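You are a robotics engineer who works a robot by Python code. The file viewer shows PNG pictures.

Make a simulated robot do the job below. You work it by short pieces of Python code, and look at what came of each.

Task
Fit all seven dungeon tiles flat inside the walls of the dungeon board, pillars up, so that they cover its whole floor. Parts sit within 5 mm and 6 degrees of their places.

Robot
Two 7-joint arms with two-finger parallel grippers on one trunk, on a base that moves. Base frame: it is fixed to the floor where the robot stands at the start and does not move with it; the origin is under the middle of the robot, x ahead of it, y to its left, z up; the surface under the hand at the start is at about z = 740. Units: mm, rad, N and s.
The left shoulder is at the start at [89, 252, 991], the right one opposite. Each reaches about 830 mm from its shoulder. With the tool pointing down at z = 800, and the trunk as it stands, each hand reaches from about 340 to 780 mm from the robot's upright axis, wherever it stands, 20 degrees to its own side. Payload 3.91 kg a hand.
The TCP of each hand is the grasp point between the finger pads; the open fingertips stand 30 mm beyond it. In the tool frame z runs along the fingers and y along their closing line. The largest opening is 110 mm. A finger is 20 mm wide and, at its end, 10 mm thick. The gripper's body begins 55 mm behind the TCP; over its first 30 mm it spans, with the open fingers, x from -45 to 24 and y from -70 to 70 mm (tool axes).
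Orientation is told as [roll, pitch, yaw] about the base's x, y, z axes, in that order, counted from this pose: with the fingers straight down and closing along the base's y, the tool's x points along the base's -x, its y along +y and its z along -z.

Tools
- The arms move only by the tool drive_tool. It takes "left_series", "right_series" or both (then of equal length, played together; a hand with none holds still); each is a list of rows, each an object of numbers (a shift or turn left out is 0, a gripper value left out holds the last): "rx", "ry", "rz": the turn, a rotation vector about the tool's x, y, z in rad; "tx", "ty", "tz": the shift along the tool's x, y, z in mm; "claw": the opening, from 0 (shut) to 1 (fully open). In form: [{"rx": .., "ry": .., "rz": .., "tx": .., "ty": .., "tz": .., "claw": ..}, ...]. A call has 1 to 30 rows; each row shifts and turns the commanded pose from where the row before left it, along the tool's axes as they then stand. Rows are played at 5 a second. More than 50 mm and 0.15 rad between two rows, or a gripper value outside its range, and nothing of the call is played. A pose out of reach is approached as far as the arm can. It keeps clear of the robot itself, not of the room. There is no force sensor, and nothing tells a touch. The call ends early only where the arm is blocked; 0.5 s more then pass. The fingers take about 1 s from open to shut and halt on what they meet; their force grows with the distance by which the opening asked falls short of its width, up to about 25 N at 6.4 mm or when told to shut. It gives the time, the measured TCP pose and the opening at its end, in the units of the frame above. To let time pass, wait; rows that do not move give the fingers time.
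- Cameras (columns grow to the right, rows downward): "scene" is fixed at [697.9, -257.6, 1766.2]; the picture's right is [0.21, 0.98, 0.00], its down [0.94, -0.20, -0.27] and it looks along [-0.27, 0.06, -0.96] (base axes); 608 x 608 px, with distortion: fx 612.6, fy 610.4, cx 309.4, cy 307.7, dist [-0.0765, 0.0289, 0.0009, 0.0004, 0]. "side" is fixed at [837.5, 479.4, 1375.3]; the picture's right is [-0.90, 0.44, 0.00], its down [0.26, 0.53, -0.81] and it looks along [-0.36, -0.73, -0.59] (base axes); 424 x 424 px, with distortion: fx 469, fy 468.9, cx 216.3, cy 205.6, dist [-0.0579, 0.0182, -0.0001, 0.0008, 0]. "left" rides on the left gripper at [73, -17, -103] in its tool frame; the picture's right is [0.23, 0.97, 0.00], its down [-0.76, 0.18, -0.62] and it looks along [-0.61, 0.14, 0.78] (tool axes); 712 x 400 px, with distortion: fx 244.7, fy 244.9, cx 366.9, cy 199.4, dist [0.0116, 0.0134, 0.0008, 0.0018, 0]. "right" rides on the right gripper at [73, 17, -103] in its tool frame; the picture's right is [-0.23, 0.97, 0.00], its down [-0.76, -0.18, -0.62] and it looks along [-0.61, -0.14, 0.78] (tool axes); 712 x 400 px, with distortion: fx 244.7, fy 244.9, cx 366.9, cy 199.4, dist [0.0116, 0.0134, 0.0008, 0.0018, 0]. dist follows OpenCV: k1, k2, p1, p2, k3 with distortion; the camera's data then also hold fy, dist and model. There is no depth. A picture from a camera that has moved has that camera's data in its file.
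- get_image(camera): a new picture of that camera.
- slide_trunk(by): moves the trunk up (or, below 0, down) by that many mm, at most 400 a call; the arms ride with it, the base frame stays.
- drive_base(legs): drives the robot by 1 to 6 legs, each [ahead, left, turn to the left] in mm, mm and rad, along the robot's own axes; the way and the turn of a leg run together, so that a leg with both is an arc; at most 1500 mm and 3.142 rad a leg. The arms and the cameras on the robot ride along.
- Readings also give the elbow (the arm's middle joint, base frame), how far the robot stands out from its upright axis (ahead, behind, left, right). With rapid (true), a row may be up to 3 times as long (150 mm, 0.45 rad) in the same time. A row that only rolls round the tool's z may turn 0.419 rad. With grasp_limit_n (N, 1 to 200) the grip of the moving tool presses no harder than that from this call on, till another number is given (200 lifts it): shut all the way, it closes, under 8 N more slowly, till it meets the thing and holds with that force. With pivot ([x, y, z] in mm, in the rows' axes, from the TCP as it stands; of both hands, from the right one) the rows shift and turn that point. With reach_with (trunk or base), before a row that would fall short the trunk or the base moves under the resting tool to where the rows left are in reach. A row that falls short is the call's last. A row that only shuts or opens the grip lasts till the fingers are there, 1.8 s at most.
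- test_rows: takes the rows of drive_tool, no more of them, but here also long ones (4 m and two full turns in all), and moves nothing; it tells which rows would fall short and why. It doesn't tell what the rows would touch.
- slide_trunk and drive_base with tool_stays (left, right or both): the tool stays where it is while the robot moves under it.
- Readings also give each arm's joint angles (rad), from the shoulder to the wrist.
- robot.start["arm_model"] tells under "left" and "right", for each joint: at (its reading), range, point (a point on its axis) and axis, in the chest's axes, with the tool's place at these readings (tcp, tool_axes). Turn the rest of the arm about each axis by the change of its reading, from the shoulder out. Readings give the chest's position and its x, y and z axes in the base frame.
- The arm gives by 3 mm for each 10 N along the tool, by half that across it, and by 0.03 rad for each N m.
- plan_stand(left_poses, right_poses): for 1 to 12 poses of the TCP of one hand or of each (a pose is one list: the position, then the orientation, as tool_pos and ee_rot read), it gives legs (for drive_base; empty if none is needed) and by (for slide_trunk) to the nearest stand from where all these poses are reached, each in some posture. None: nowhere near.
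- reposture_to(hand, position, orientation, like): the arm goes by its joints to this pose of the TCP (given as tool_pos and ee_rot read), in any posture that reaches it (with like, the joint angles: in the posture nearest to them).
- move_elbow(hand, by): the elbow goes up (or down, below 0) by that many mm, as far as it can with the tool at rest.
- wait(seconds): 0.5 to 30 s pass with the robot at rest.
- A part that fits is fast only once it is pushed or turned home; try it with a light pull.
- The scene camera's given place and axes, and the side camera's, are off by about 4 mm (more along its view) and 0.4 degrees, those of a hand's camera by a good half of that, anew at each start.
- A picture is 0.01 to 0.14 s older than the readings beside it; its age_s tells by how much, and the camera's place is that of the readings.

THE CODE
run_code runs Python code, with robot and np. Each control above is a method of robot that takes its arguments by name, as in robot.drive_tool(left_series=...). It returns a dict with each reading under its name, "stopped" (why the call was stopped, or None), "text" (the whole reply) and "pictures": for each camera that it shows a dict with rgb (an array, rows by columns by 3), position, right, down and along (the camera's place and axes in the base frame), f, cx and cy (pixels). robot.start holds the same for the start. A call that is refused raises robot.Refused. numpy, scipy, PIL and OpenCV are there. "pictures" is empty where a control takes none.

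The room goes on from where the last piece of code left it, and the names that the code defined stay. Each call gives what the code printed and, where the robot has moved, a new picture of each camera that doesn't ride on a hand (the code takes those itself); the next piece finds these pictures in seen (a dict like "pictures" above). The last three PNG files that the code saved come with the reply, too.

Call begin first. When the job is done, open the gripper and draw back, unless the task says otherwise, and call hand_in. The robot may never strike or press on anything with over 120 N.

Request:
begin()

```text
The code runs in /workdir/runs/start0.
t: 0.0
left_tool_pos: [432.0, 8.5, 1042.8]
left_ee_rot: [0.001, 0.0, 0.001]
left_width: 110.1
left_joint angles: [2.56, 0.204, -1.25, 1.62, -1.178, 1.923, -1.597]
left_elbow: [399.5, 293.6, 1115.5]
right_tool_pos: [374.4, -466.6, 1028.2]
right_ee_rot: [0.0, -0.001, 0.0]
right_width: 109.9
right_joint angles: [0.759, 1.887, 0.347, 1.897, -1.096, 1.894, -2.702]
right_elbow: [103.4, -568.2, 1107.4]
trunk travel left (down, up): [-250.0, 264.0]
robot x, y, heading: [2.9, -0.7, -0.002]
stands out: [489.0, 321.0, 358.0, 639.0]
chest position: [72.9, 0.1, 1003.0]
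chest axes: [[0.8068, 0.0, -0.5908], [0.0, 1.0, 0.0], [0.5908, 0.0, 0.8068]]
at 0 s; pictures: scene, side
```

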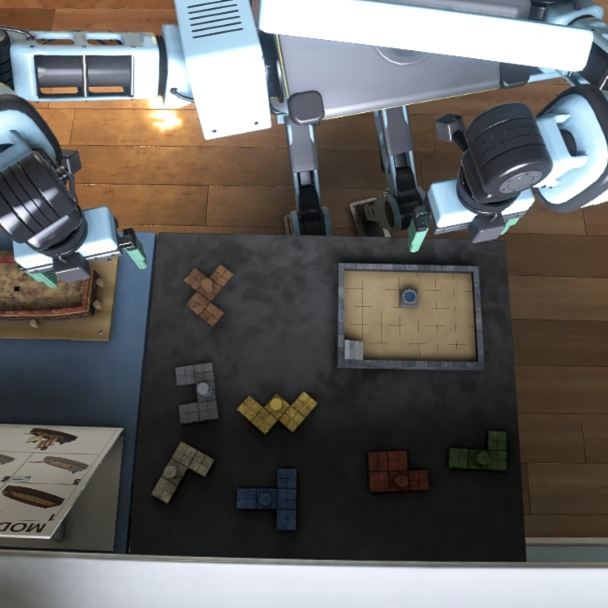

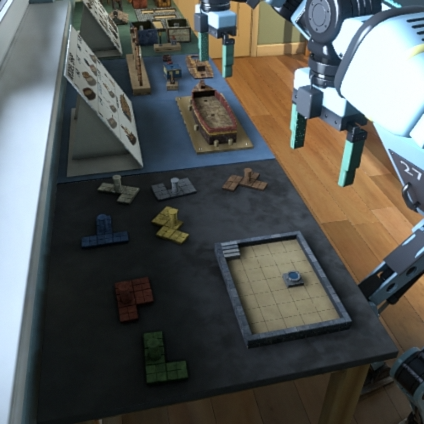

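```python
import cv2, json
from PIL import Image
print(robot.start.keys())
for k,v in robot.start.items():
    if k not in('pictures','text'): print(k, v)
P={}
for c in ['scene','side','left','right']:
    r=robot.get_image(camera=c)
    P[c]=r['pictures'][c]
    print(c,{k:v for k,v in P[c].items() if k!='rgb'})
im=P['scene']['rgb']
Image.fromarray(im[220:570,120:540]).resize((1260,1050),Image.LANCZOS).save('a.png')
Image.fromarray(P['left']['rgb']).resize((1424,800),Image.LANCZOS).save('b.png')
Image.fromarray(P['right']['rgb']).resize((1424,800),Image.LANCZOS).save('c.png')
```

```text
dict_keys(['stopped', 'text', 't', 'left_tool_pos', 'left_ee_rot', 'left_width', 'left_joint angles', 'left_elbow', 'right_tool_pos', 'right_ee_rot', 'right_width', 'right_joint angles', 'right_elbow', 'trunk travel left (down, up)', 'robot x, y, heading', 'stands out', 'chest position', 'chest axes', 'pictures', 'arm_model'])
stopped None
t 0.0
left_tool_pos [432.0, 8.5, 1042.8]
left_ee_rot [0.001, 0.0, 0.001]
left_width 110.1
left_joint angles [2.56, 0.204, -1.25, 1.62, -1.178, 1.923, -1.597]
left_elbow [399.5, 293.6, 1115.5]
right_tool_pos [374.4, -466.6, 1028.2]
right_ee_rot [0.0, -0.001, 0.0]
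right_width 109.9
right_joint angles [0.759, 1.887, 0.347, 1.897, -1.096, 1.894, -2.702]
right_elbow [103.4, -568.2, 1107.4]
trunk travel left (down, up) [-250.0, 264.0]
robot x, y, heading [2.9, -0.7, -0.002]
stands out [489.0, 321.0, 358.0, 639.0]
chest position [72.9, 0.1, 1003.0]
chest axes [[0.8068, 0.0, -0.5908], [0.0, 1.0, 0.0], [0.5908, 0.0, 0.8068]]
arm_model {'left': {'at': [2.55987, 0.20351, -1.25018, 1.61967, -1.17775, 1.923, -1.59628], 'range': [[-1.15192, 2.96706], [-0.40143, 2.56563], [-2.56563, 2.56563], [0.03491, 2.51327], [-2.86234, 2.86234], [-2.00713, 2.00713], [-3.00197, 3.00197]], 'point': [[20.0, 182.0, 0.0], [20.0, 252.0, 0.0], [73.7, 272.2, 81.7], [194.4, 291.4, 282.3], [192.2, 203.8, 336.1], [153.7, 7.9, 397.4], [186.2, 7.8, 353.0]], 'axis': [[0.0, -1.0, 0.0], [-0.8355, 0.0, 0.5495], [-0.5382, -0.2021, -0.8182], [0.8279, -0.3087, -0.4683], [0.184, 0.9382, -0.2931], [0.8065, 0.0264, 0.5907], [-0.5909, 0.0003, 0.8068]], 'slides': [False, False, False, False, False, False, False], 'tcp': [266.0, 7.8, 244.1], 'tool_axes': [[-0.8068, -0.0008, -0.5909], [-0.0005, 1.0, -0.0007], [0.5909, -0.0003, -0.8068]]}, 'right': {'at': [0.75939, 1.88722, 0.34767, 1.89665, -1.09624, 1.89438, -2.7009], 'range': [[-1.15192, 2.96706], [-0.40143, 2.56563], [-2.56563, 2.56563], [0.03491, 2.51327], [-2.86234, 2.86234], [-2.00713, 2.00713], [-3.00197, 3.00197]], 'point': [[20.0, -182.0, 0.0], [20.0, -252.0, 0.0], [-1.4, -346.9, 22.5], [-37.5, -565.1, 101.6], [10.3, -551.3, 191.5], [115.4, -466.8, 351.0], [148.0, -466.8, 306.6]], 'axis': [[0.0, -1.0, 0.0], [-0.7253, 0.0, -0.6884], [-0.2142, -0.9504, 0.2256], [-0.8623, 0.2925, 0.4135], [0.5034, 0.4047, 0.7634], [-0.3442, 0.9043, -0.2525], [0.5914, -0.0001, -0.8064]], 'slides': [False, False, False, False, False, False, False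], 'tcp': [227.8, -466.8, 197.8], 'tool_axes': [[-0.8064, -0.0003, -0.5914], [-0.0002, 1.0, -0.0002], [0.5914, -0.0001, -0.8064]]}}
scene {'position': array([ 697.9, -257.6, 1766.2]), 'right': array([0.2067, 0.9784, 0.    ]), 'down': array([ 0.941 , -0.1988, -0.2739]), 'along': array([-0.2679,  0.0566, -0.9618]), 'f': 612.6, 'cx': 309.4, 'cy': 307.7, 'fy': 610.4, 'dist': array([-0.0765,  0.0289,  0.0009,  0.0004,  0.    ]), 'model': 'radial', 'age_s': 0.115}
side {'position': array([ 837.5,  479.4, 1375.3]), 'right': array([-0.8978,  0.4404,  0.    ]), 'down': array([ 0.2593,  0.5286, -0.8083]), 'along': array([-0.356 , -0.7257, -0.5887]), 'f': 469.0, 'cx': 216.3, 'cy': 205.6, 'fy': 468.9, 'dist': array([-0.0579,  0.0182, -0.0001,  0.0008,  0.    ]), 'model': 'radial', 'age_s': 0.104}
left {'position': array([ 358.4,   -9.7, 1146.1]), 'right': array([-2.269e-01,  9.740e-01, -3.000e-04]), 'down': array([0.7623, 0.1778, 0.6224]), 'along': array([ 0.6061,  0.141 , -0.7828]), 'f': 244.7, 'cx': 366.9, 'cy': 199.4, 'fy': 244.9, 'dist': array([0.0116, 0.0134, 0.0008, 0.0018, 0.    ]), 'model': 'radial', 'age_s': 0.043}
right {'position': array([ 301.6, -450.2, 1130.1]), 'right': array([ 0.2278,  0.9737, -0.0016]), 'down': array([ 0.7614, -0.1771,  0.6237]), 'along': array([ 0.607 , -0.1433, -0.7817]), 'f': 244.7, 'cx': 366.9, 'cy': 199.4, 'fy': 244.9, 'dist': array([0.0116, 0.0134, 0.0008, 0.0018, 0.    ]), 'model': 'radial', 'age_s': 0.027}
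at 0 s; pictures: a.png, b.png, c.png
```

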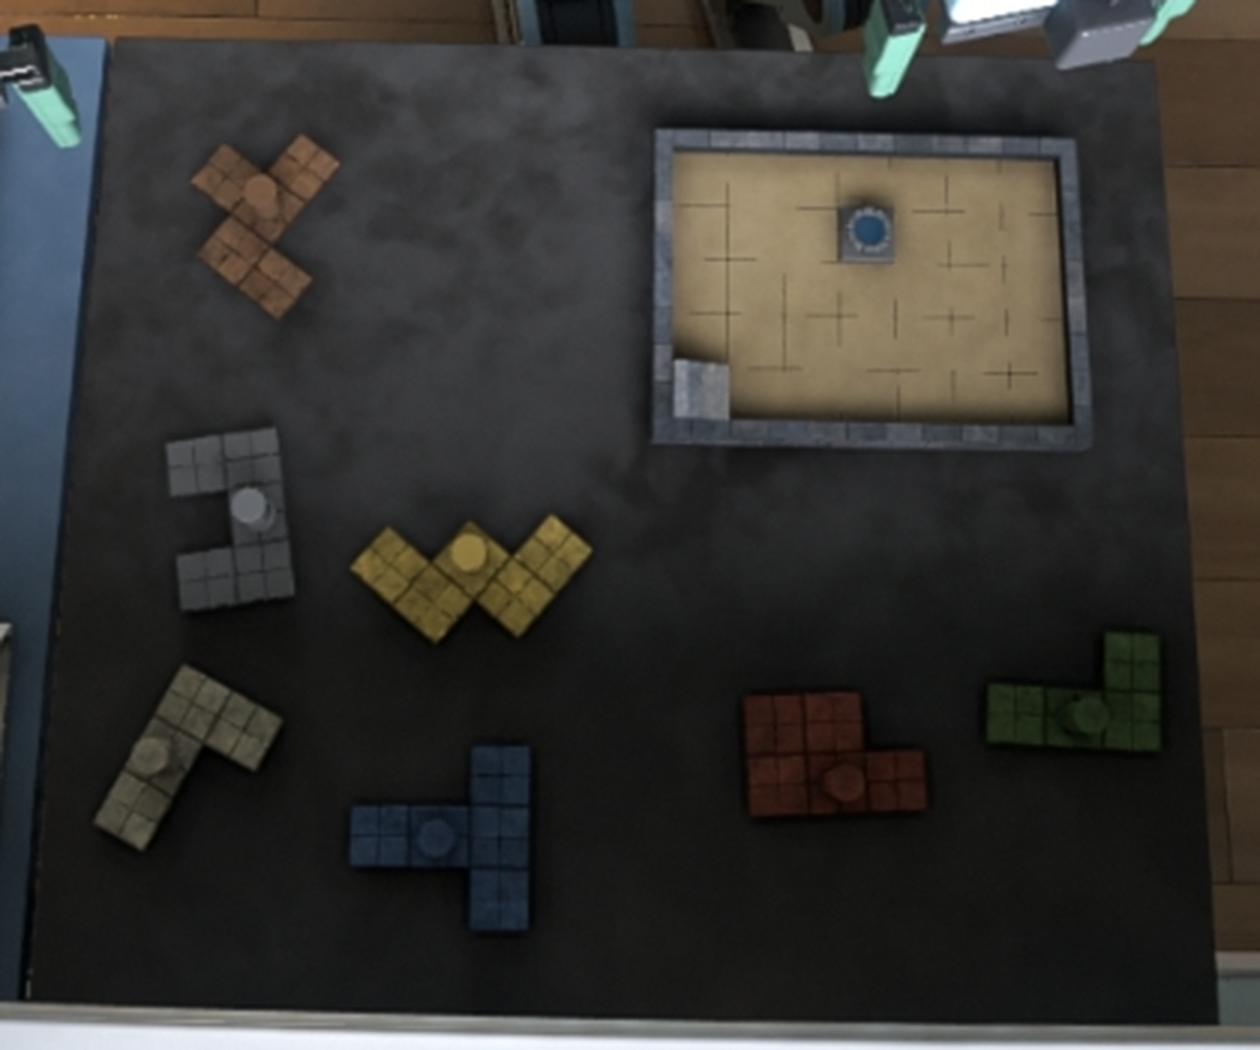

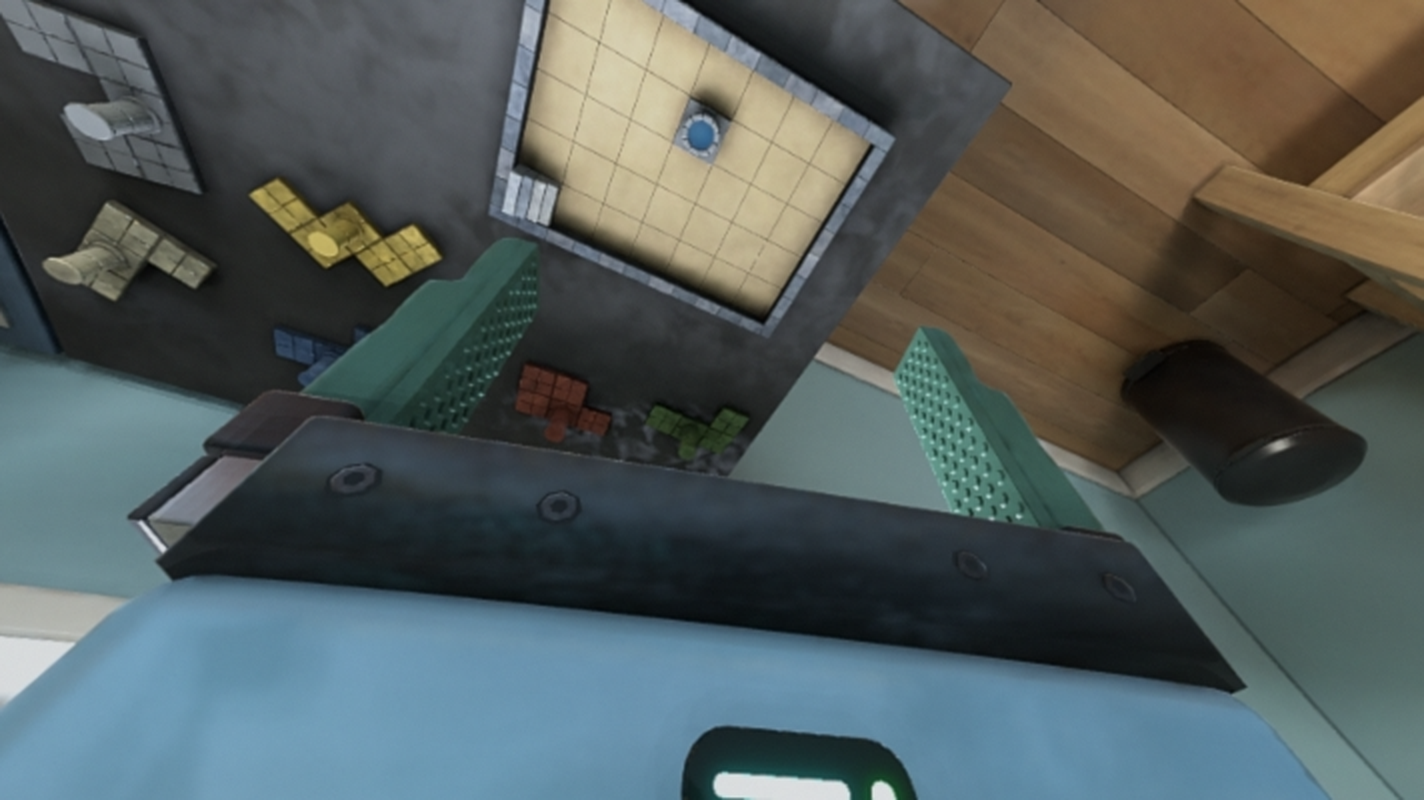

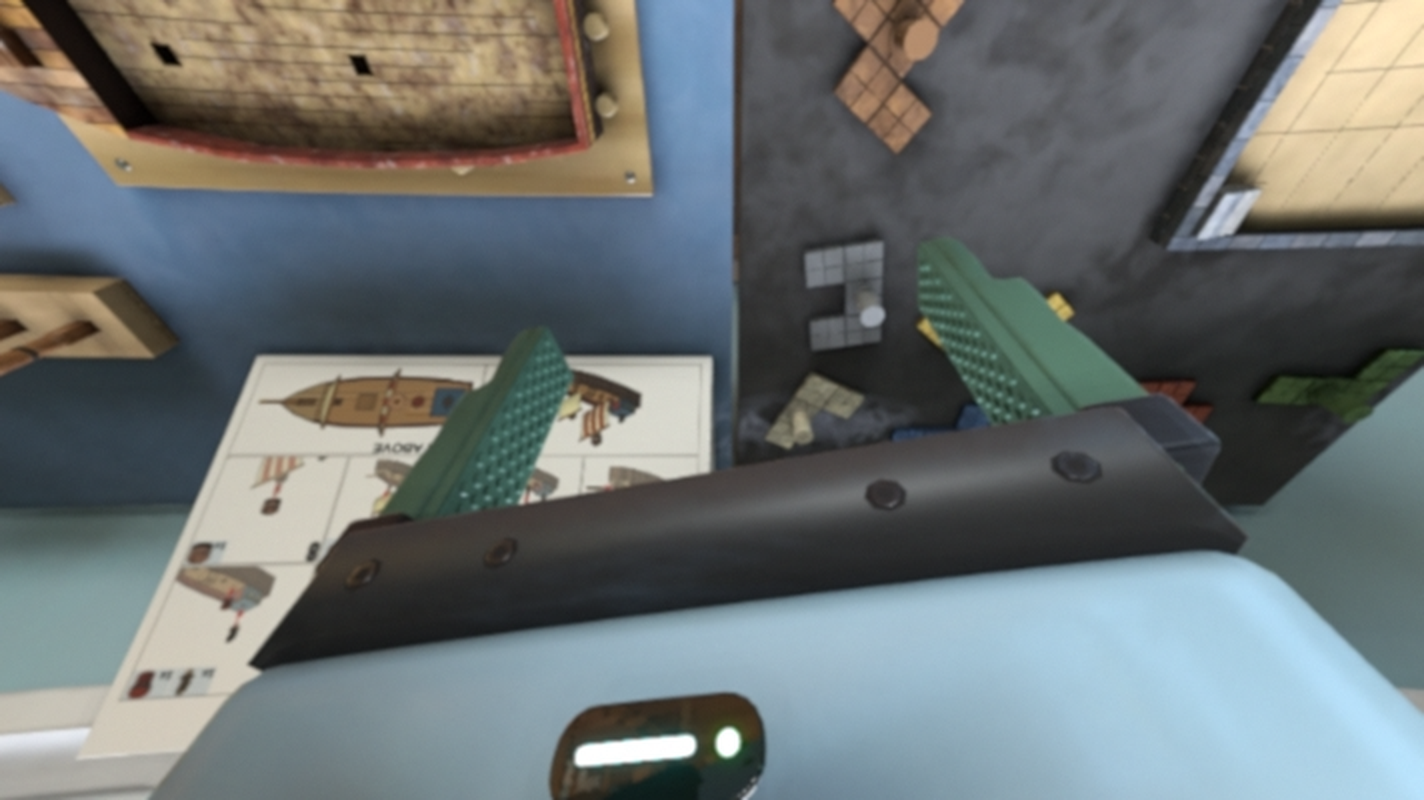

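```python
from scipy.spatial.transform import Rotation as Rot
from scipy.optimize import least_squares
import time, pickle
def Kof(p): return np.array([[p['f'],0,p['cx']],[0,p['fy'],p['cy']],[0,0,1.]])
def Rof(p):
    R=np.array([p['right'],p['down'],p['along']],float)
    u,s,vt=np.linalg.svd(R); return u@vt
def proj(p,X):
    X=np.asarray(X,float); sh=X.shape[:-1]
    Xc=(X.reshape(-1,3)-p['position'])@Rof(p).T
    x=Xc[:,0]/Xc[:,2]; y=Xc[:,1]/Xc[:,2]
    k1,k2,p1,p2,k3=p['dist']; r2=x*x+y*y
    f=1+k1*r2+k2*r2*r2+k3*r2**3
    xd=x*f+2*p1*x*y+p2*(r2+2*x*x); yd=y*f+p1*(r2+2*y*y)+2*p2*x*y
    uv=np.stack([p['f']*xd+p['cx'],p['fy']*yd+p['cy']],-1)
    uv[Xc[:,2]<=1]=-1e4
    return uv.reshape(*sh,2)
def ray(p,uv):
    uv=np.asarray(uv,float).reshape(-1,1,2)
    n=cv2.undistortPointsIter(uv,Kof(p),np.array(p['dist'],float),None,None,(cv2.TERM_CRITERIA_COUNT|cv2.TERM_CRITERIA_EPS,50,1e-9)).reshape(-1,2)
    d=np.c_[n,np.ones(len(n))]@Rof(p)
    return d/np.linalg.norm(d,axis=1,keepdims=True)
def onz(p,uv,z):
    d=ray(p,uv); t=(z-p['position'][2])/d[:,2]
    return p['position']+d*t[:,None]
def ortho(p,x0,x1,y0,y1,z,s=2,grid=50,gain=1.0):
    # picture: rows = +x down, cols = +y right (like the scene camera)
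    xs=np.arange(x0,x1,1/s); ys=np.arange(y0,y1,1/s)
    X=np.stack([*np.meshgrid(xs,ys,indexing='ij'),np.full((len(xs),len(ys)),z)],-1)
    uv=proj(p,X).astype(np.float32)
    o=cv2.remap(p['rgb'],uv[...,0],uv[...,1],cv2.INTER_CUBIC)
    if gain!=1: o=(255*(o/255.)**(1/gain)).astype(np.uint8)
    o=np.ascontiguousarray(o)
    if grid:
        for x in np.arange(np.ceil(x0/grid)*grid,x1,grid):
            r=int(round((x-x0)*s)); cv2.line(o,(0,r),(10,r),(255,255,0),1); cv2.putText(o,str(int(x)),(12,r+4),0,0.4,(255,255,0),1)
            for y in np.arange(np.ceil(y0/grid)*grid,y1,grid):
                cv2.drawMarker(o,(int(round((y-y0)*s)),r),(255,255,0),cv2.MARKER_CROSS,5,1)
        for y in np.arange(np.ceil(y0/grid)*grid,y1,grid):
            c=int(round((y-y0)*s)); cv2.line(o,(c,0),(c,10),(255,255,0),1); cv2.putText(o,str(int(y)),(c-14,22),0,0.4,(255,255,0),1)
    return o
def sv(a,n): Image.fromarray(a).save(n)
sv(ortho(P['scene'],200,900,-520,250,748,1.6,gain=1.5),'a.png')
sv(ortho(P['side'],200,900,-520,250,748,1.6,gain=1.5),'b.png')
Image.fromarray(P['side']['rgb'][150:424,40:400]).resize((1440,1096),Image.LANCZOS).save('c.png')
```

```text
at 0 s; pictures: a.png, b.png, c.png
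```

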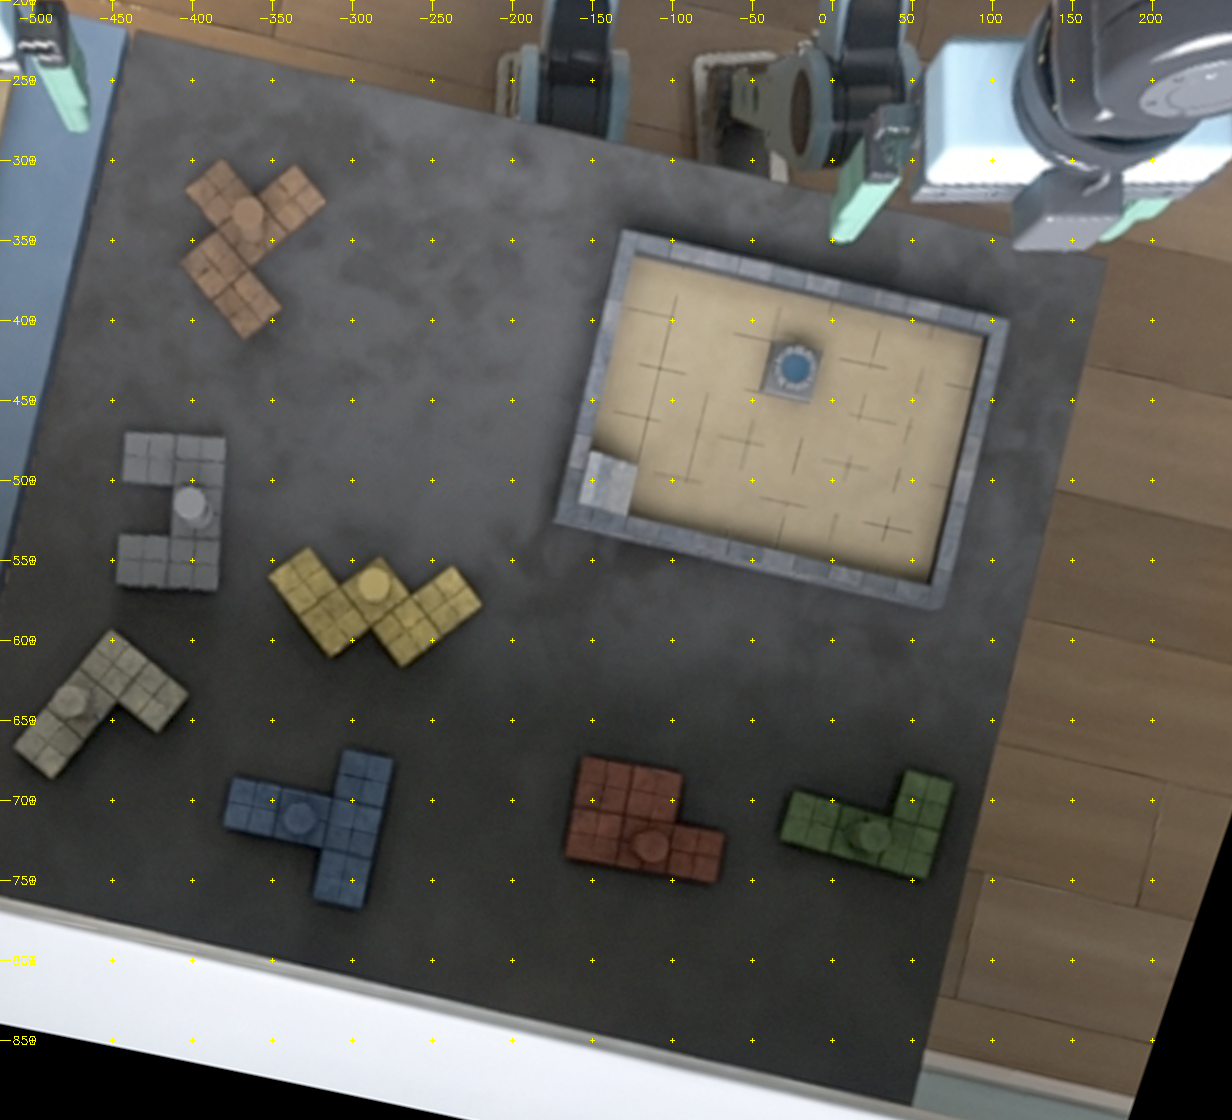

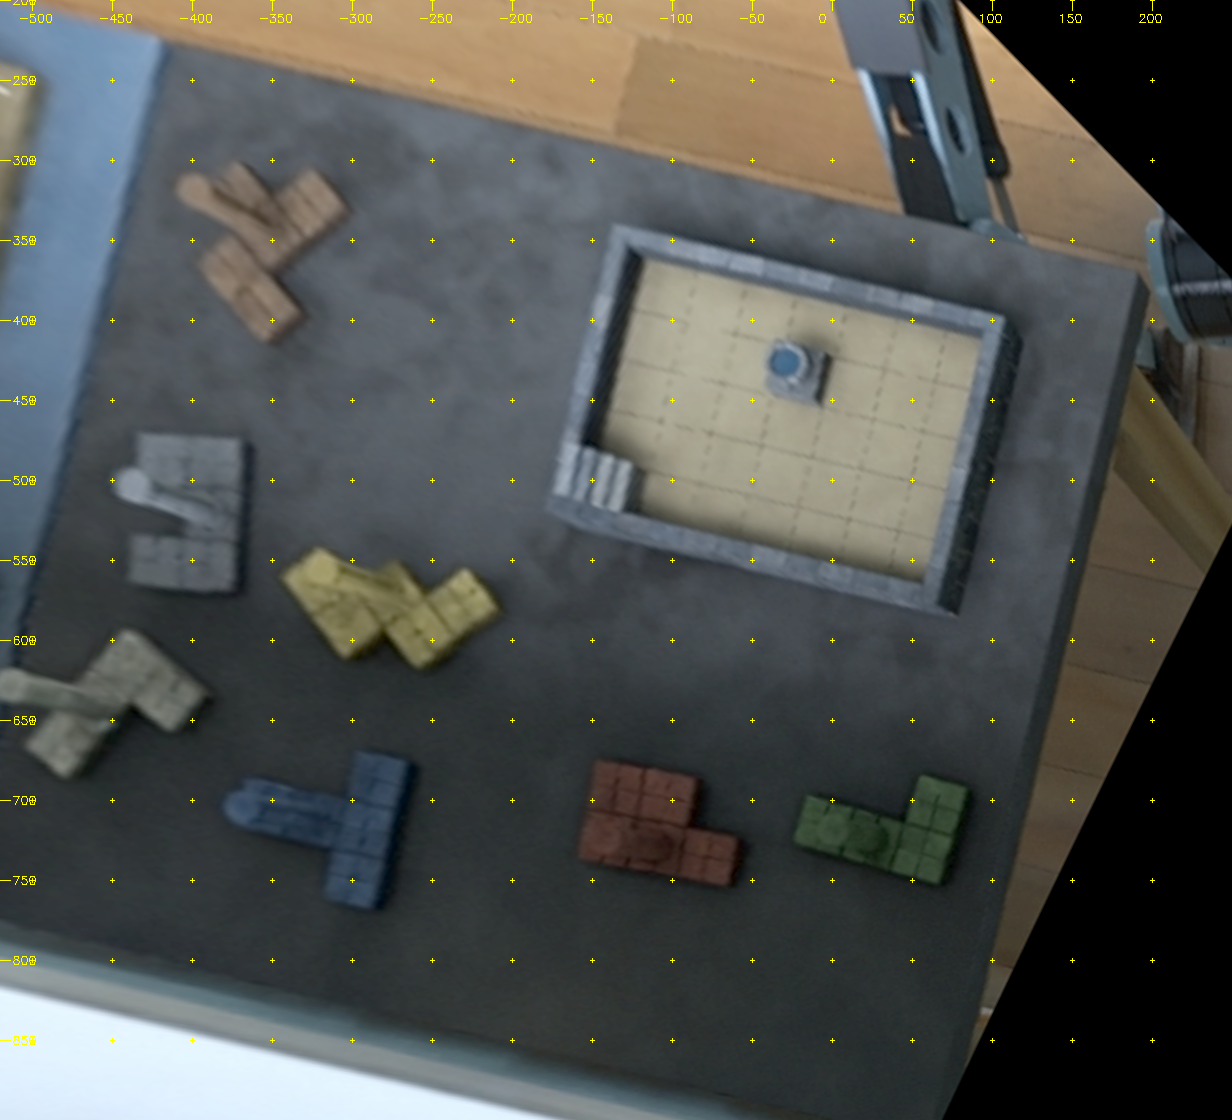

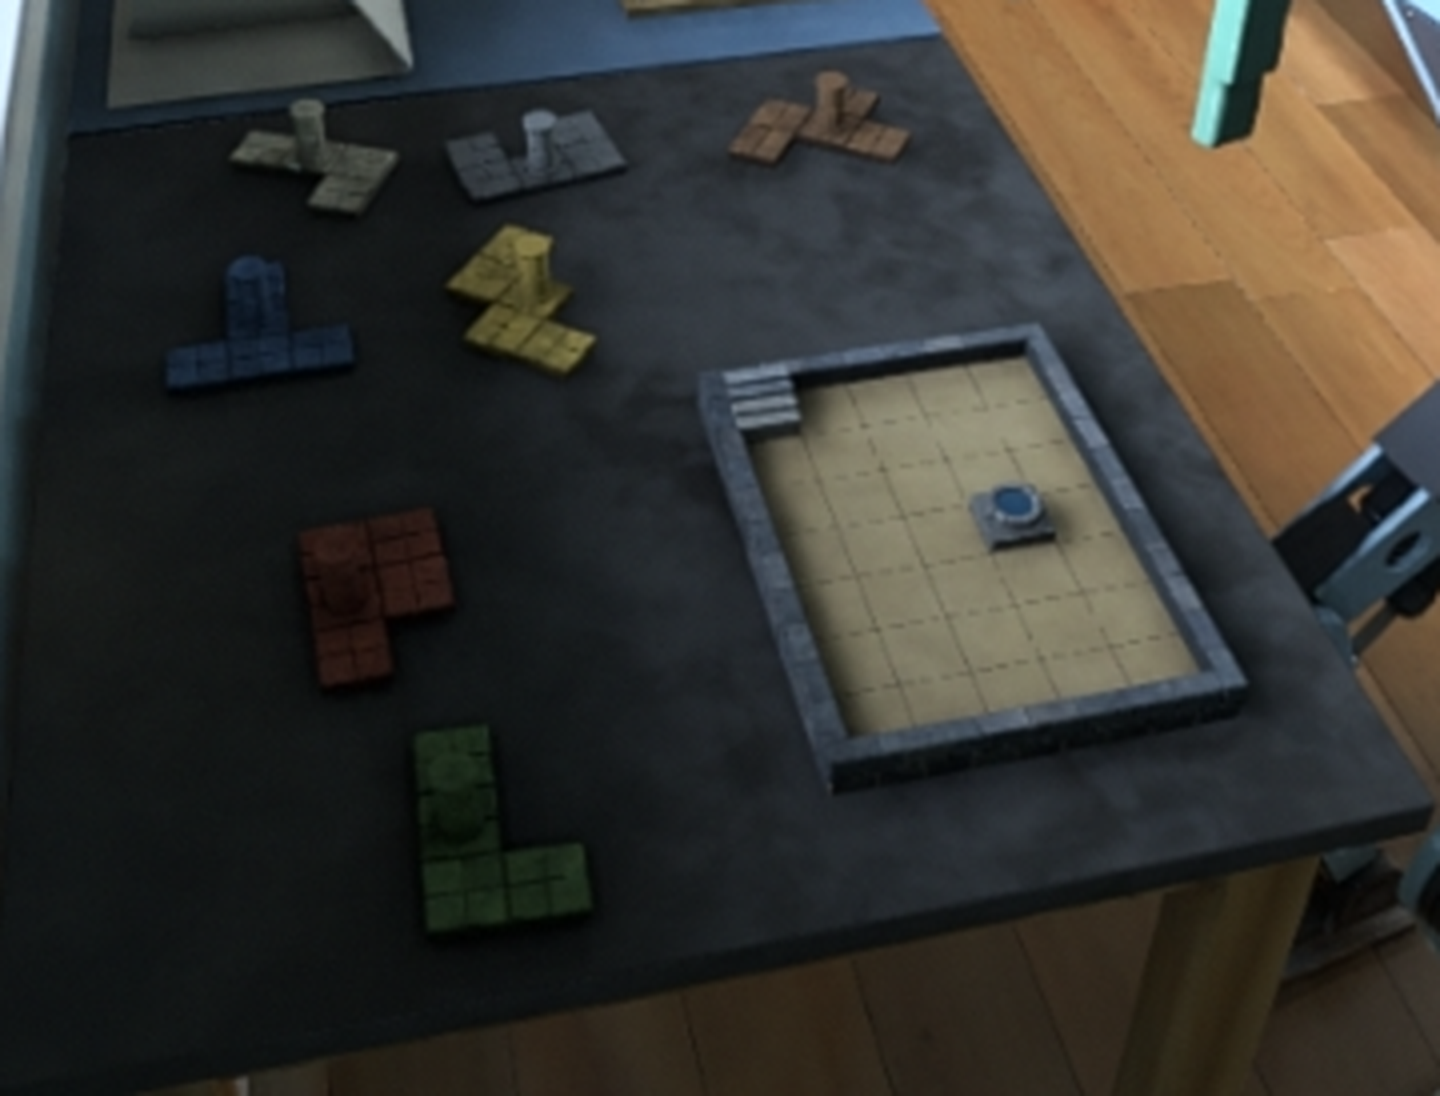

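```python
SH={'U':[(0,0),(-1,0),(-1,-1),(1,0),(1,-1)],
'T':[(0,0),(0,-1),(0,1),(-1,1),(1,1)],
'P':[(0,0),(0,-1),(0,1),(-1,-1),(-1,0)],
'G':[(0,0),(0,-1),(0,1),(-1,1)],
'B':[(0,0),(0,-1),(0,1),(1,1)],
'W':[(0,0),(1,0),(1,-1),(0,1),(-1,1)],
'F':[(0,0),(0,-1),(-1,0),(1,0),(1,1)]}
def rotc(cs,k):
    for _ in range(k): cs=[(-c,r) for r,c in cs]
    return cs
free={(r,c) for r in range(5) for c in range(7)}-{(1,3),(4,0)}
sols=[]
def solve(free,left,cur):
    if not left: sols.append(dict(cur)); return
    t=min(free)
    for n in left:
        for k in range(4):
            cs=rotc(SH[n],k)
            for a in cs:
                o=(t[0]-a[0],t[1]-a[1])
                s={(o[0]+r,o[1]+c) for r,c in cs}
                if s<=free:
                    cur[n]=(o,k); solve(free-s,[m for m in left if m!=n],cur); del cur[n]
solve(free,list(SH),{})
print(len(sols))
for s in sols:
    g=[['#']*7 for _ in range(5)]
    for n,(o,k) in s.items():
        for r,c in rotc(SH[n],k): g[o[0]+r][o[1]+c]=n if (r,c)==(0,0) else n.lower()
    print(s); print('\n'.join(' '.join(x) for x in g))
sv(ortho(P['left'],330,620,-200,150,745,3.5),'a.png')
sv(ortho(P['left'],420,800,-520,-200,745,3,gain=1.3),'b.png')
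```

```text
1
{'B': ((1, 0), 1), 'W': ((1, 2), 2), 'P': ((0, 5), 2), 'G': ((2, 4), 3), 'F': ((3, 1), 1), 'T': ((3, 3), 3), 'U': ((3, 6), 0)}
b b w w p P p
B w W # g p p
b w f t G u u
f F f T g g U
# f t t t u u
at 0 s; pictures: a.png, b.png
```

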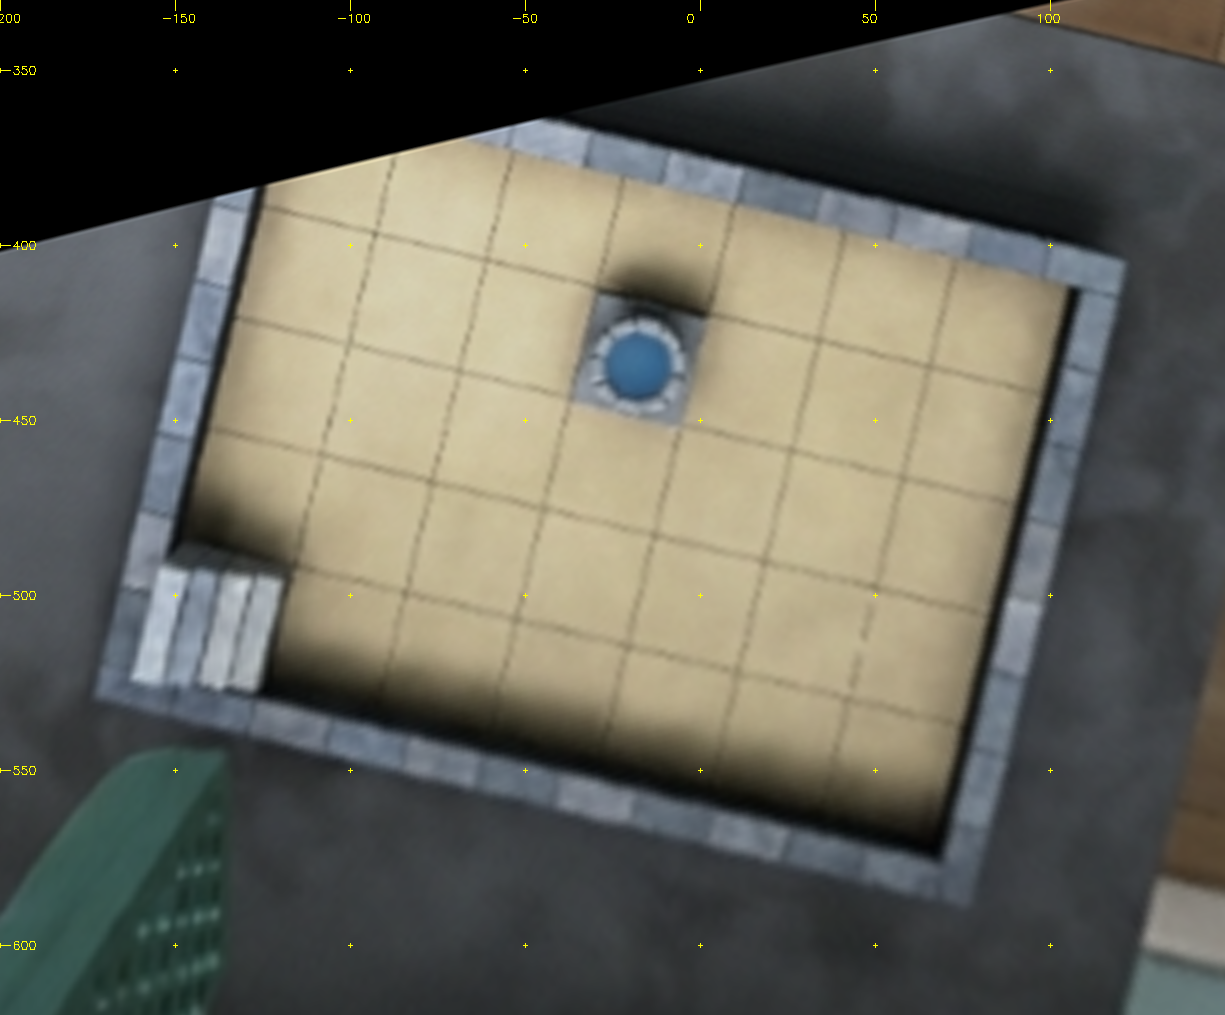

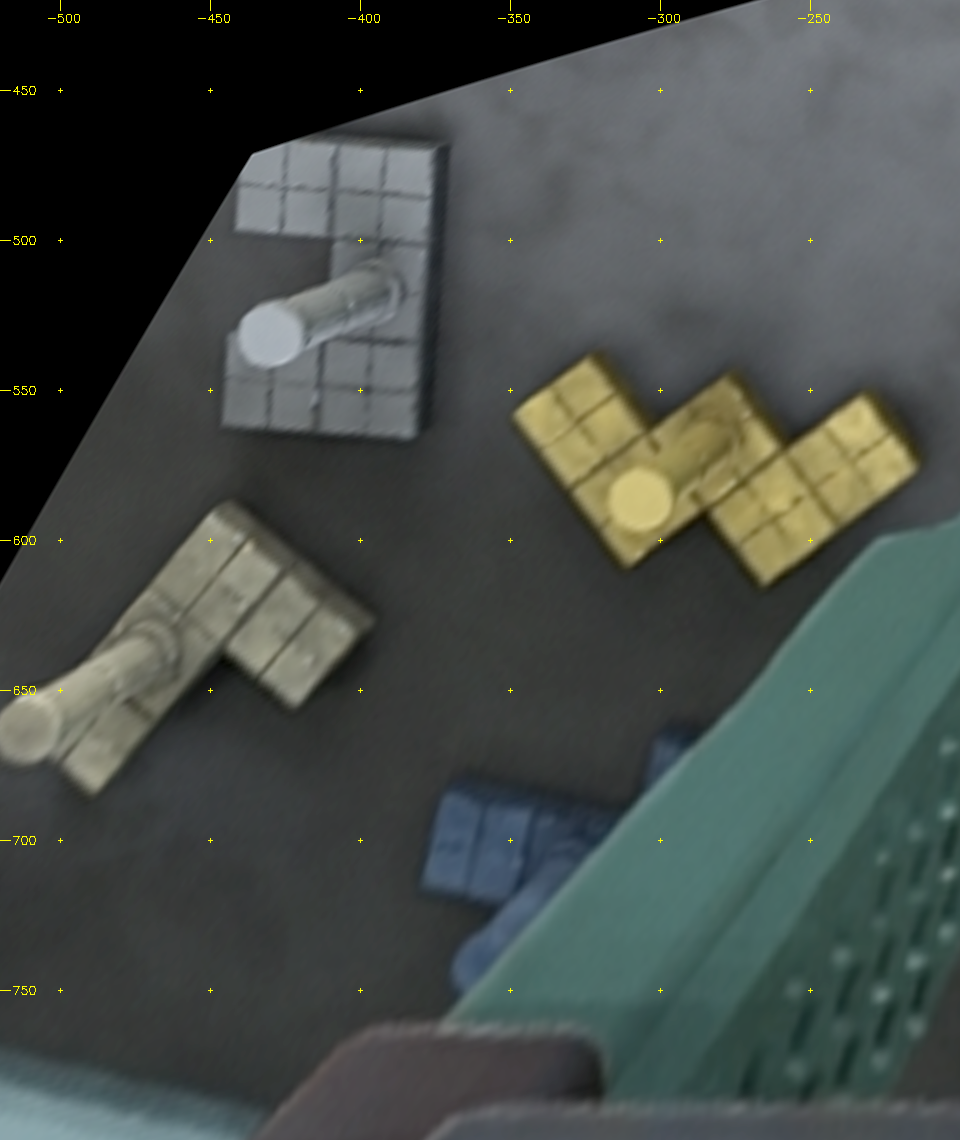

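```python
SOL=sols[0]
R0=np.diag([-1.,1,-1])
def Rtool(rpy): return Rot.from_euler('xyz',rpy).as_matrix()@R0
def rpy_of(R): return Rot.from_matrix(R@R0).as_euler('xyz')
ST={'r':robot.start}
def pose(h,r=None):
    r=r or ST['r']; return np.array(r[h+'_tool_pos'],float),Rtool(r[h+'_ee_rot'])
def mkrows(p0,Ra,p1,Rb,step=40,astep=0.13,claw=None,dyaw=None,nmin=1):
    # straight line; dyaw: explicit turn about base z (for turns over pi)
    if dyaw is None:
        rv=Rot.from_matrix(Rb@Ra.T).as_rotvec(); f=lambda s:Rot.from_rotvec(rv*s).as_matrix()@Ra; ang=np.linalg.norm(rv)
    else:
        Rz=lambda a:Rot.from_rotvec([0,0,a]).as_matrix()
        rv=Rot.from_matrix(Rb@(Rz(dyaw)@Ra).T).as_rotvec(); f=lambda s:Rot.from_rotvec(rv*s).as_matrix()@Rz(dyaw*s)@Ra; ang=abs(dyaw)+np.linalg.norm(rv)
    n=max(nmin,int(np.ceil(np.linalg.norm(p1-p0)/step)),int(np.ceil(ang/astep)))
    rows=[];pp,RR=p0,Ra
    for i in range(1,n+1):
        s=i/n; pn=p0+(p1-p0)*s; Rn=f(s)
        t=RR.T@(pn-pp); w=Rot.from_matrix(RR.T@Rn).as_rotvec()
        row=dict(tx=float(t[0]),ty=float(t[1]),tz=float(t[2]),rx=float(w[0]),ry=float(w[1]),rz=float(w[2]))
        if claw is not None: row['claw']=float(claw)
        rows.append(row); pp,RR=pn,Rn
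    return rows
TP={'U':(517,-398,-2),'T':(711,-333,-11),'P':(727,-113,-8),'G':(722,25,-14),'B':(640,-470,50),'W':(572,-283,-54),'F':(342,-362,-46)}
for h in['left','right']:
    for n,(x,y,t) in TP.items():
        r=robot.plan_stand(**{h+'_poses':[[x,y,790,0,0,0],[x,y,860,0,0,0],[395,-110,790,0,0,0],[517,62,790,0,0,0],[395,55,860,0,0,0]]})
        print(h,n,r['text'][:300])
```

```text
left U legs: [[-75.0, -375.0, 0.0], [0.0, 0.0, -0.262]]
by: 0.0
left T legs: [[-75.0, -375.0, 0.0], [0.0, 0.0, -1.047]]
by: 0.0
left P legs: [[0.0, 75.0, 0.0], [0.0, 0.0, -1.047]]
by: -200.0
left G legs: [[0.0, 0.0, -0.524]]
by: -100.0
left B legs: [[-75.0, -300.0, 0.0], [0.0, 0.0, -1.047]]
by: -100.0
left W legs: [[-75.0, -225.0, 0.0], [0.0, 0.0, -0.524]]
by: 0.0
left F legs: [[-75.0, -225.0, 0.0]]
by: 0.0
right U legs: [[75.0, 0.0, 0.0]]
by: 100.0
right T legs: [[75.0, -75.0, 0.0], [0.0, 0.0, 0.262]]
by: 100.0
right P legs: [[75.0, 0.0, 0.0], [0.0, 0.0, 0.524]]
by: 200.0
right G legs: [[0.0, 150.0, 0.0], [0.0, 0.0, 0.524]]
by: -200.0
right B legs: [[75.0, -75.0, 0.0]]
by: 0.0
right W legs: [[75.0, 0.0, 0.0]]
by: 100.0
right F legs: [[0.0, 75.0, 0.0]]
by: 100.0
at 0 s; pictures: scene, side
```

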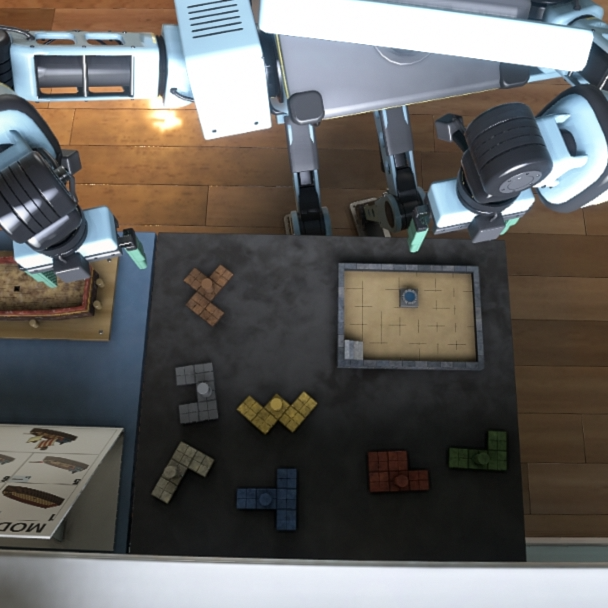

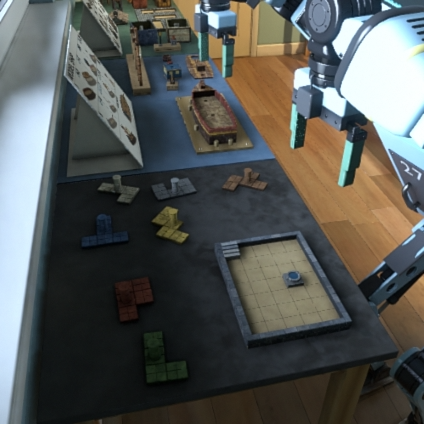

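```python
AM=robot.start['arm_model']
def fk(h,q,chest=None,full=False):
    m=AM[h]; R=np.eye(3); t=np.zeros(3); pts=[]
    for i in range(7):
        a=np.array(m['axis'][i]); a=a/np.linalg.norm(a); p=np.array(m['point'][i])
        Ri=Rot.from_rotvec(a*(q[i]-m['at'][i])).as_matrix()
        pts.append(R@p+t)
        t=R@(p-Ri@p)+t; R=R@Ri
    cp,cA=chest if chest is not None else (np.array(ST['r']['chest position']),np.array(ST['r']['chest axes']).T)
    pos=cp+cA@(R@np.array(m['tcp'])+t); RR=cA@R@np.array(m['tool_axes']).T
    if full: return pos,RR,[cp+cA@p for p in pts]
    return pos,RR
for h in['left','right']:
    p,R,pts=fk(h,robot.start[h+'_joint angles'],full=True); print(p.round(1),R.round(3),np.round(pts))
def test(h,pos,yaw,dyaw=None):
    p0,Ra=pose(h)
    rows=mkrows(p0,Ra,np.array(pos,float),Rtool([0,0,yaw]),step=100,astep=0.3,dyaw=dyaw)
    return robot.test_rows(**{h+'_series':rows})['text']
for n,(x,y,t) in TP.items():
    print(n,'R',test('right',[x,y,790],0))
for n in 'PG':
    x,y,t=TP[n]; print(n,'L',test('left',[x,y,790],0))
for xy in [(395,-110),(517,62),(395,55)]:
    print(xy,'R',test('right',[*xy,790],0)); print(xy,'L',test('left',[*xy,790],0))
```

```text
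[ 431.8    8.1 1042.9] [[-1.    -0.     0.001]
 [-0.     1.    -0.001]
 [-0.001 -0.    -1.   ]] [[  89.  182.  991.]
 [  89.  252.  991.]
 [ 181.  272. 1025.]
 [ 396.  292. 1116.]
 [ 426.  204. 1161.]
 [ 432.    8. 1233.]
 [ 432.    8. 1178.]]
[ 373.6 -466.6 1027.6] [[-1.    -0.002 -0.   ]
 [-0.002  1.     0.   ]
 [ 0.     0.    -1.   ]] [[  89. -182.  991.]
 [  89. -252.  991.]
 [  85. -347. 1022.]
 [ 103. -565. 1107.]
 [ 194. -551. 1151.]
 [ 374. -467. 1218.]
 [ 374. -467. 1163.]]
U R every row is in reach
T R right hand would fall short: row 5 (row 5: joint 2 at its end (1 is at the shoulder); short by 32.0 mm and 0.0 rad; another posture of the arm reaches the last pose; with reach_with the robot looks for a place from which the rows are in reach)
P R right hand would fall short: row 5, 6 (row 5: joint 2 at its end (1 is at the shoulder); short by 73.0 mm and 0.0 rad; the last pose is in reach with the trunk moved by -50.0 mm; with reach_with the robot looks for a place from which the rows are in reach)
G R right hand would fall short: row 5, 6, 7 (row 5: joint 2 at its end (1 is at the shoulder); short by 82.0 mm and 0.0 rad; no clear posture reaches the last pose from here; it does with the base 71.0 mm ahead and 71.0 to the left; with reach_with the robot looks for a place from which the rows are in reach)
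B R every row is in reach
W R every row is in reach
F R every row is in reach
P L left hand would fall short: row 4, 5 (row 4: the arm would meet the robot's body; short by 79.0 mm and 0.0 rad; no clear posture reaches the last pose from here; it does with the base 200.0 mm ahead and 0.0 to the left; with reach_with the robot looks for a place from which the rows are in reach)
G L left hand would fall short: row 4 (row 4: the arm is stretched; short by 46.0 mm and 0.0 rad; no clear posture reaches the last pose from here; it does with the base 100.0 mm ahead and 0.0 to the left; it does with the tool turned by [0.0, -0.524, 0.0] rad about the base axes; with reach_with the robot looks for a place from which the rows are in reach)
(395, -110) R every row is in reach
(395, -110) L every row is in reach
(517, 62) R right hand would fall short: row 5, 6 (row 5: joint 2 at its end (1 is at the shoulder); short by 102.0 mm and 0.0 rad; another posture of the arm reaches the last pose; with reach_with the robot looks for a place from which the rows are in reach)
(517, 62) L every row is in reach
(395, 55) R right hand would fall short: row 5, 6 (row 5: joint 2 at its end (1 is at the shoulder); short by 78.0 mm and 0.0 rad; another posture of the arm reaches the last pose; with reach_with the robot looks for a place from which the rows are in reach)
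(395, 55) L every row is in reach
at 0 s; pictures: scene, side
```

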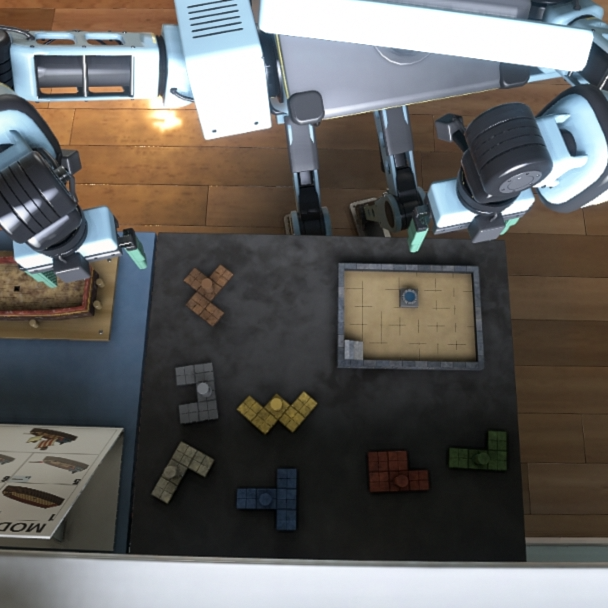

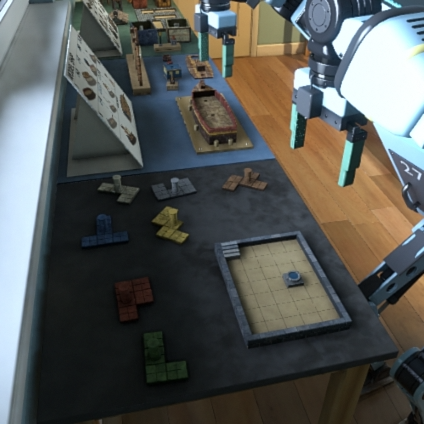

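```python
LOG=[]
def upd(r):
    if 'left_tool_pos' in r: ST['r']=r
    if r.get('stopped'): print('STOPPED:',r['stopped'])
    return r
def play(h,rows,**kw):
    r=None
    for i in range(0,len(rows),30):
        r=upd(robot.drive_tool(**{h+'_series':rows[i:i+30]},**kw))
        if r.get('stopped'): break
    return r
def show(h='left'):
    r=ST['r']; print(h,r[h+'_tool_pos'],np.degrees(r[h+'_ee_rot']).round(2),'w',r[h+'_width'],'q',r[h+'_joint angles'],'t',r['t'])
def go(h,pos,yaw=None,rp=(0,0),step=35,astep=0.13,claw=None,dyaw=None,quiet=False,**kw):
    p0,Ra=pose(h)
    if yaw is None: yaw=rpy_of(Ra)[2]
    rows=mkrows(p0,Ra,np.array(pos,float),Rtool([rp[0],rp[1],yaw]),step=step,astep=astep,claw=claw,dyaw=dyaw)
    r=play(h,rows,**kw)
    if not quiet: show(h)
    return r
def snap(h='left'):
    r=robot.get_image(camera=h); p=dict(r['pictures'][h])
    if 'left_tool_pos' in r: ST['r']=r
    p['r']={k:v for k,v in ST['r'].items() if k not in('pictures','text','arm_model')}; p['cam']=h
    LOG.append(p); return p
def big(p,n,s=2): Image.fromarray(p['rgb']).resize((p['rgb'].shape[1]*s,p['rgb'].shape[0]*s),Image.LANCZOS).save(n)
r=go('left',[410,0,930],-0.23); print(r['text'])
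robot.wait(seconds=0.5)
a=snap(); print(a['r']); big(a,'a.png')
sv(ortho(a,320,620,-200,150,745,3.5),'b.png')
```

```text
left [408.4, -0.1, 928.1] [ -0.34  -0.11 -13.24] w 110.1 q [2.473, 0.257, -1.449, 1.887, -1.265, 1.662, -1.71] t 1.3
t: 1.3
left_tool_pos: [408.4, -0.1, 928.1]
left_ee_rot: [-0.006, -0.002, -0.231]
left_width: 110.1
left_joint angles: [2.473, 0.257, -1.449, 1.887, -1.265, 1.662, -1.71]
left_elbow: [405.0, 308.6, 1082.3]
right_tool_pos: [374.4, -466.5, 1028.4]
right_ee_rot: [0.0, -0.003, 0.0]
right_width: 109.9
right_joint angles: [0.763, 1.89, 0.351, 1.892, -1.093, 1.897, -2.702]
right_elbow: [101.5, -564.1, 1109.1]
left joints allow a turn about the tool's z of: [1.222, -4.887]
trunk travel left (down, up): [-250.0, 264.0]
robot x, y, heading: [2.9, -0.7, -0.002]
stands out: [483.0, 321.0, 363.0, 639.0]
chest position: [73.3, -0.1, 1001.5]
chest axes: [[0.8056, -0.0001, -0.5925], [0.0, 1.0, -0.0001], [0.5925, 0.0001, 0.8056]]
{'stopped': None, 't': 1.3, 'left_tool_pos': [408.4, -0.1, 928.1], 'left_ee_rot': [-0.006, -0.002, -0.231], 'left_width': 110.1, 'left_joint angles': [2.473, 0.257, -1.449, 1.887, -1.265, 1.662, -1.71], 'left_elbow': [405.0, 308.6, 1082.3], 'right_tool_pos': [374.4, -466.5, 1028.4], 'right_ee_rot': [0.0, -0.003, 0.0], 'right_width': 109.9, 'right_joint angles': [0.763, 1.89, 0.351, 1.892, -1.093, 1.897, -2.702], 'right_elbow': [101.5, -564.1, 1109.1], "left joints allow a turn about the tool's z of": [1.222, -4.887], 'trunk travel left (down, up)': [-250.0, 264.0], 'robot x, y, heading': [2.9, -0.7, -0.002], 'stands out': [483.0, 321.0, 363.0, 639.0], 'chest position': [73.3, -0.1, 1001.5], 'chest axes': [[0.8056, -0.0001, -0.5925], [0.0, 1.0, -0.0001], [0.5925, 0.0001, 0.8056]]}
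at 2 s; pictures: scene, side, a.png, b.png
```

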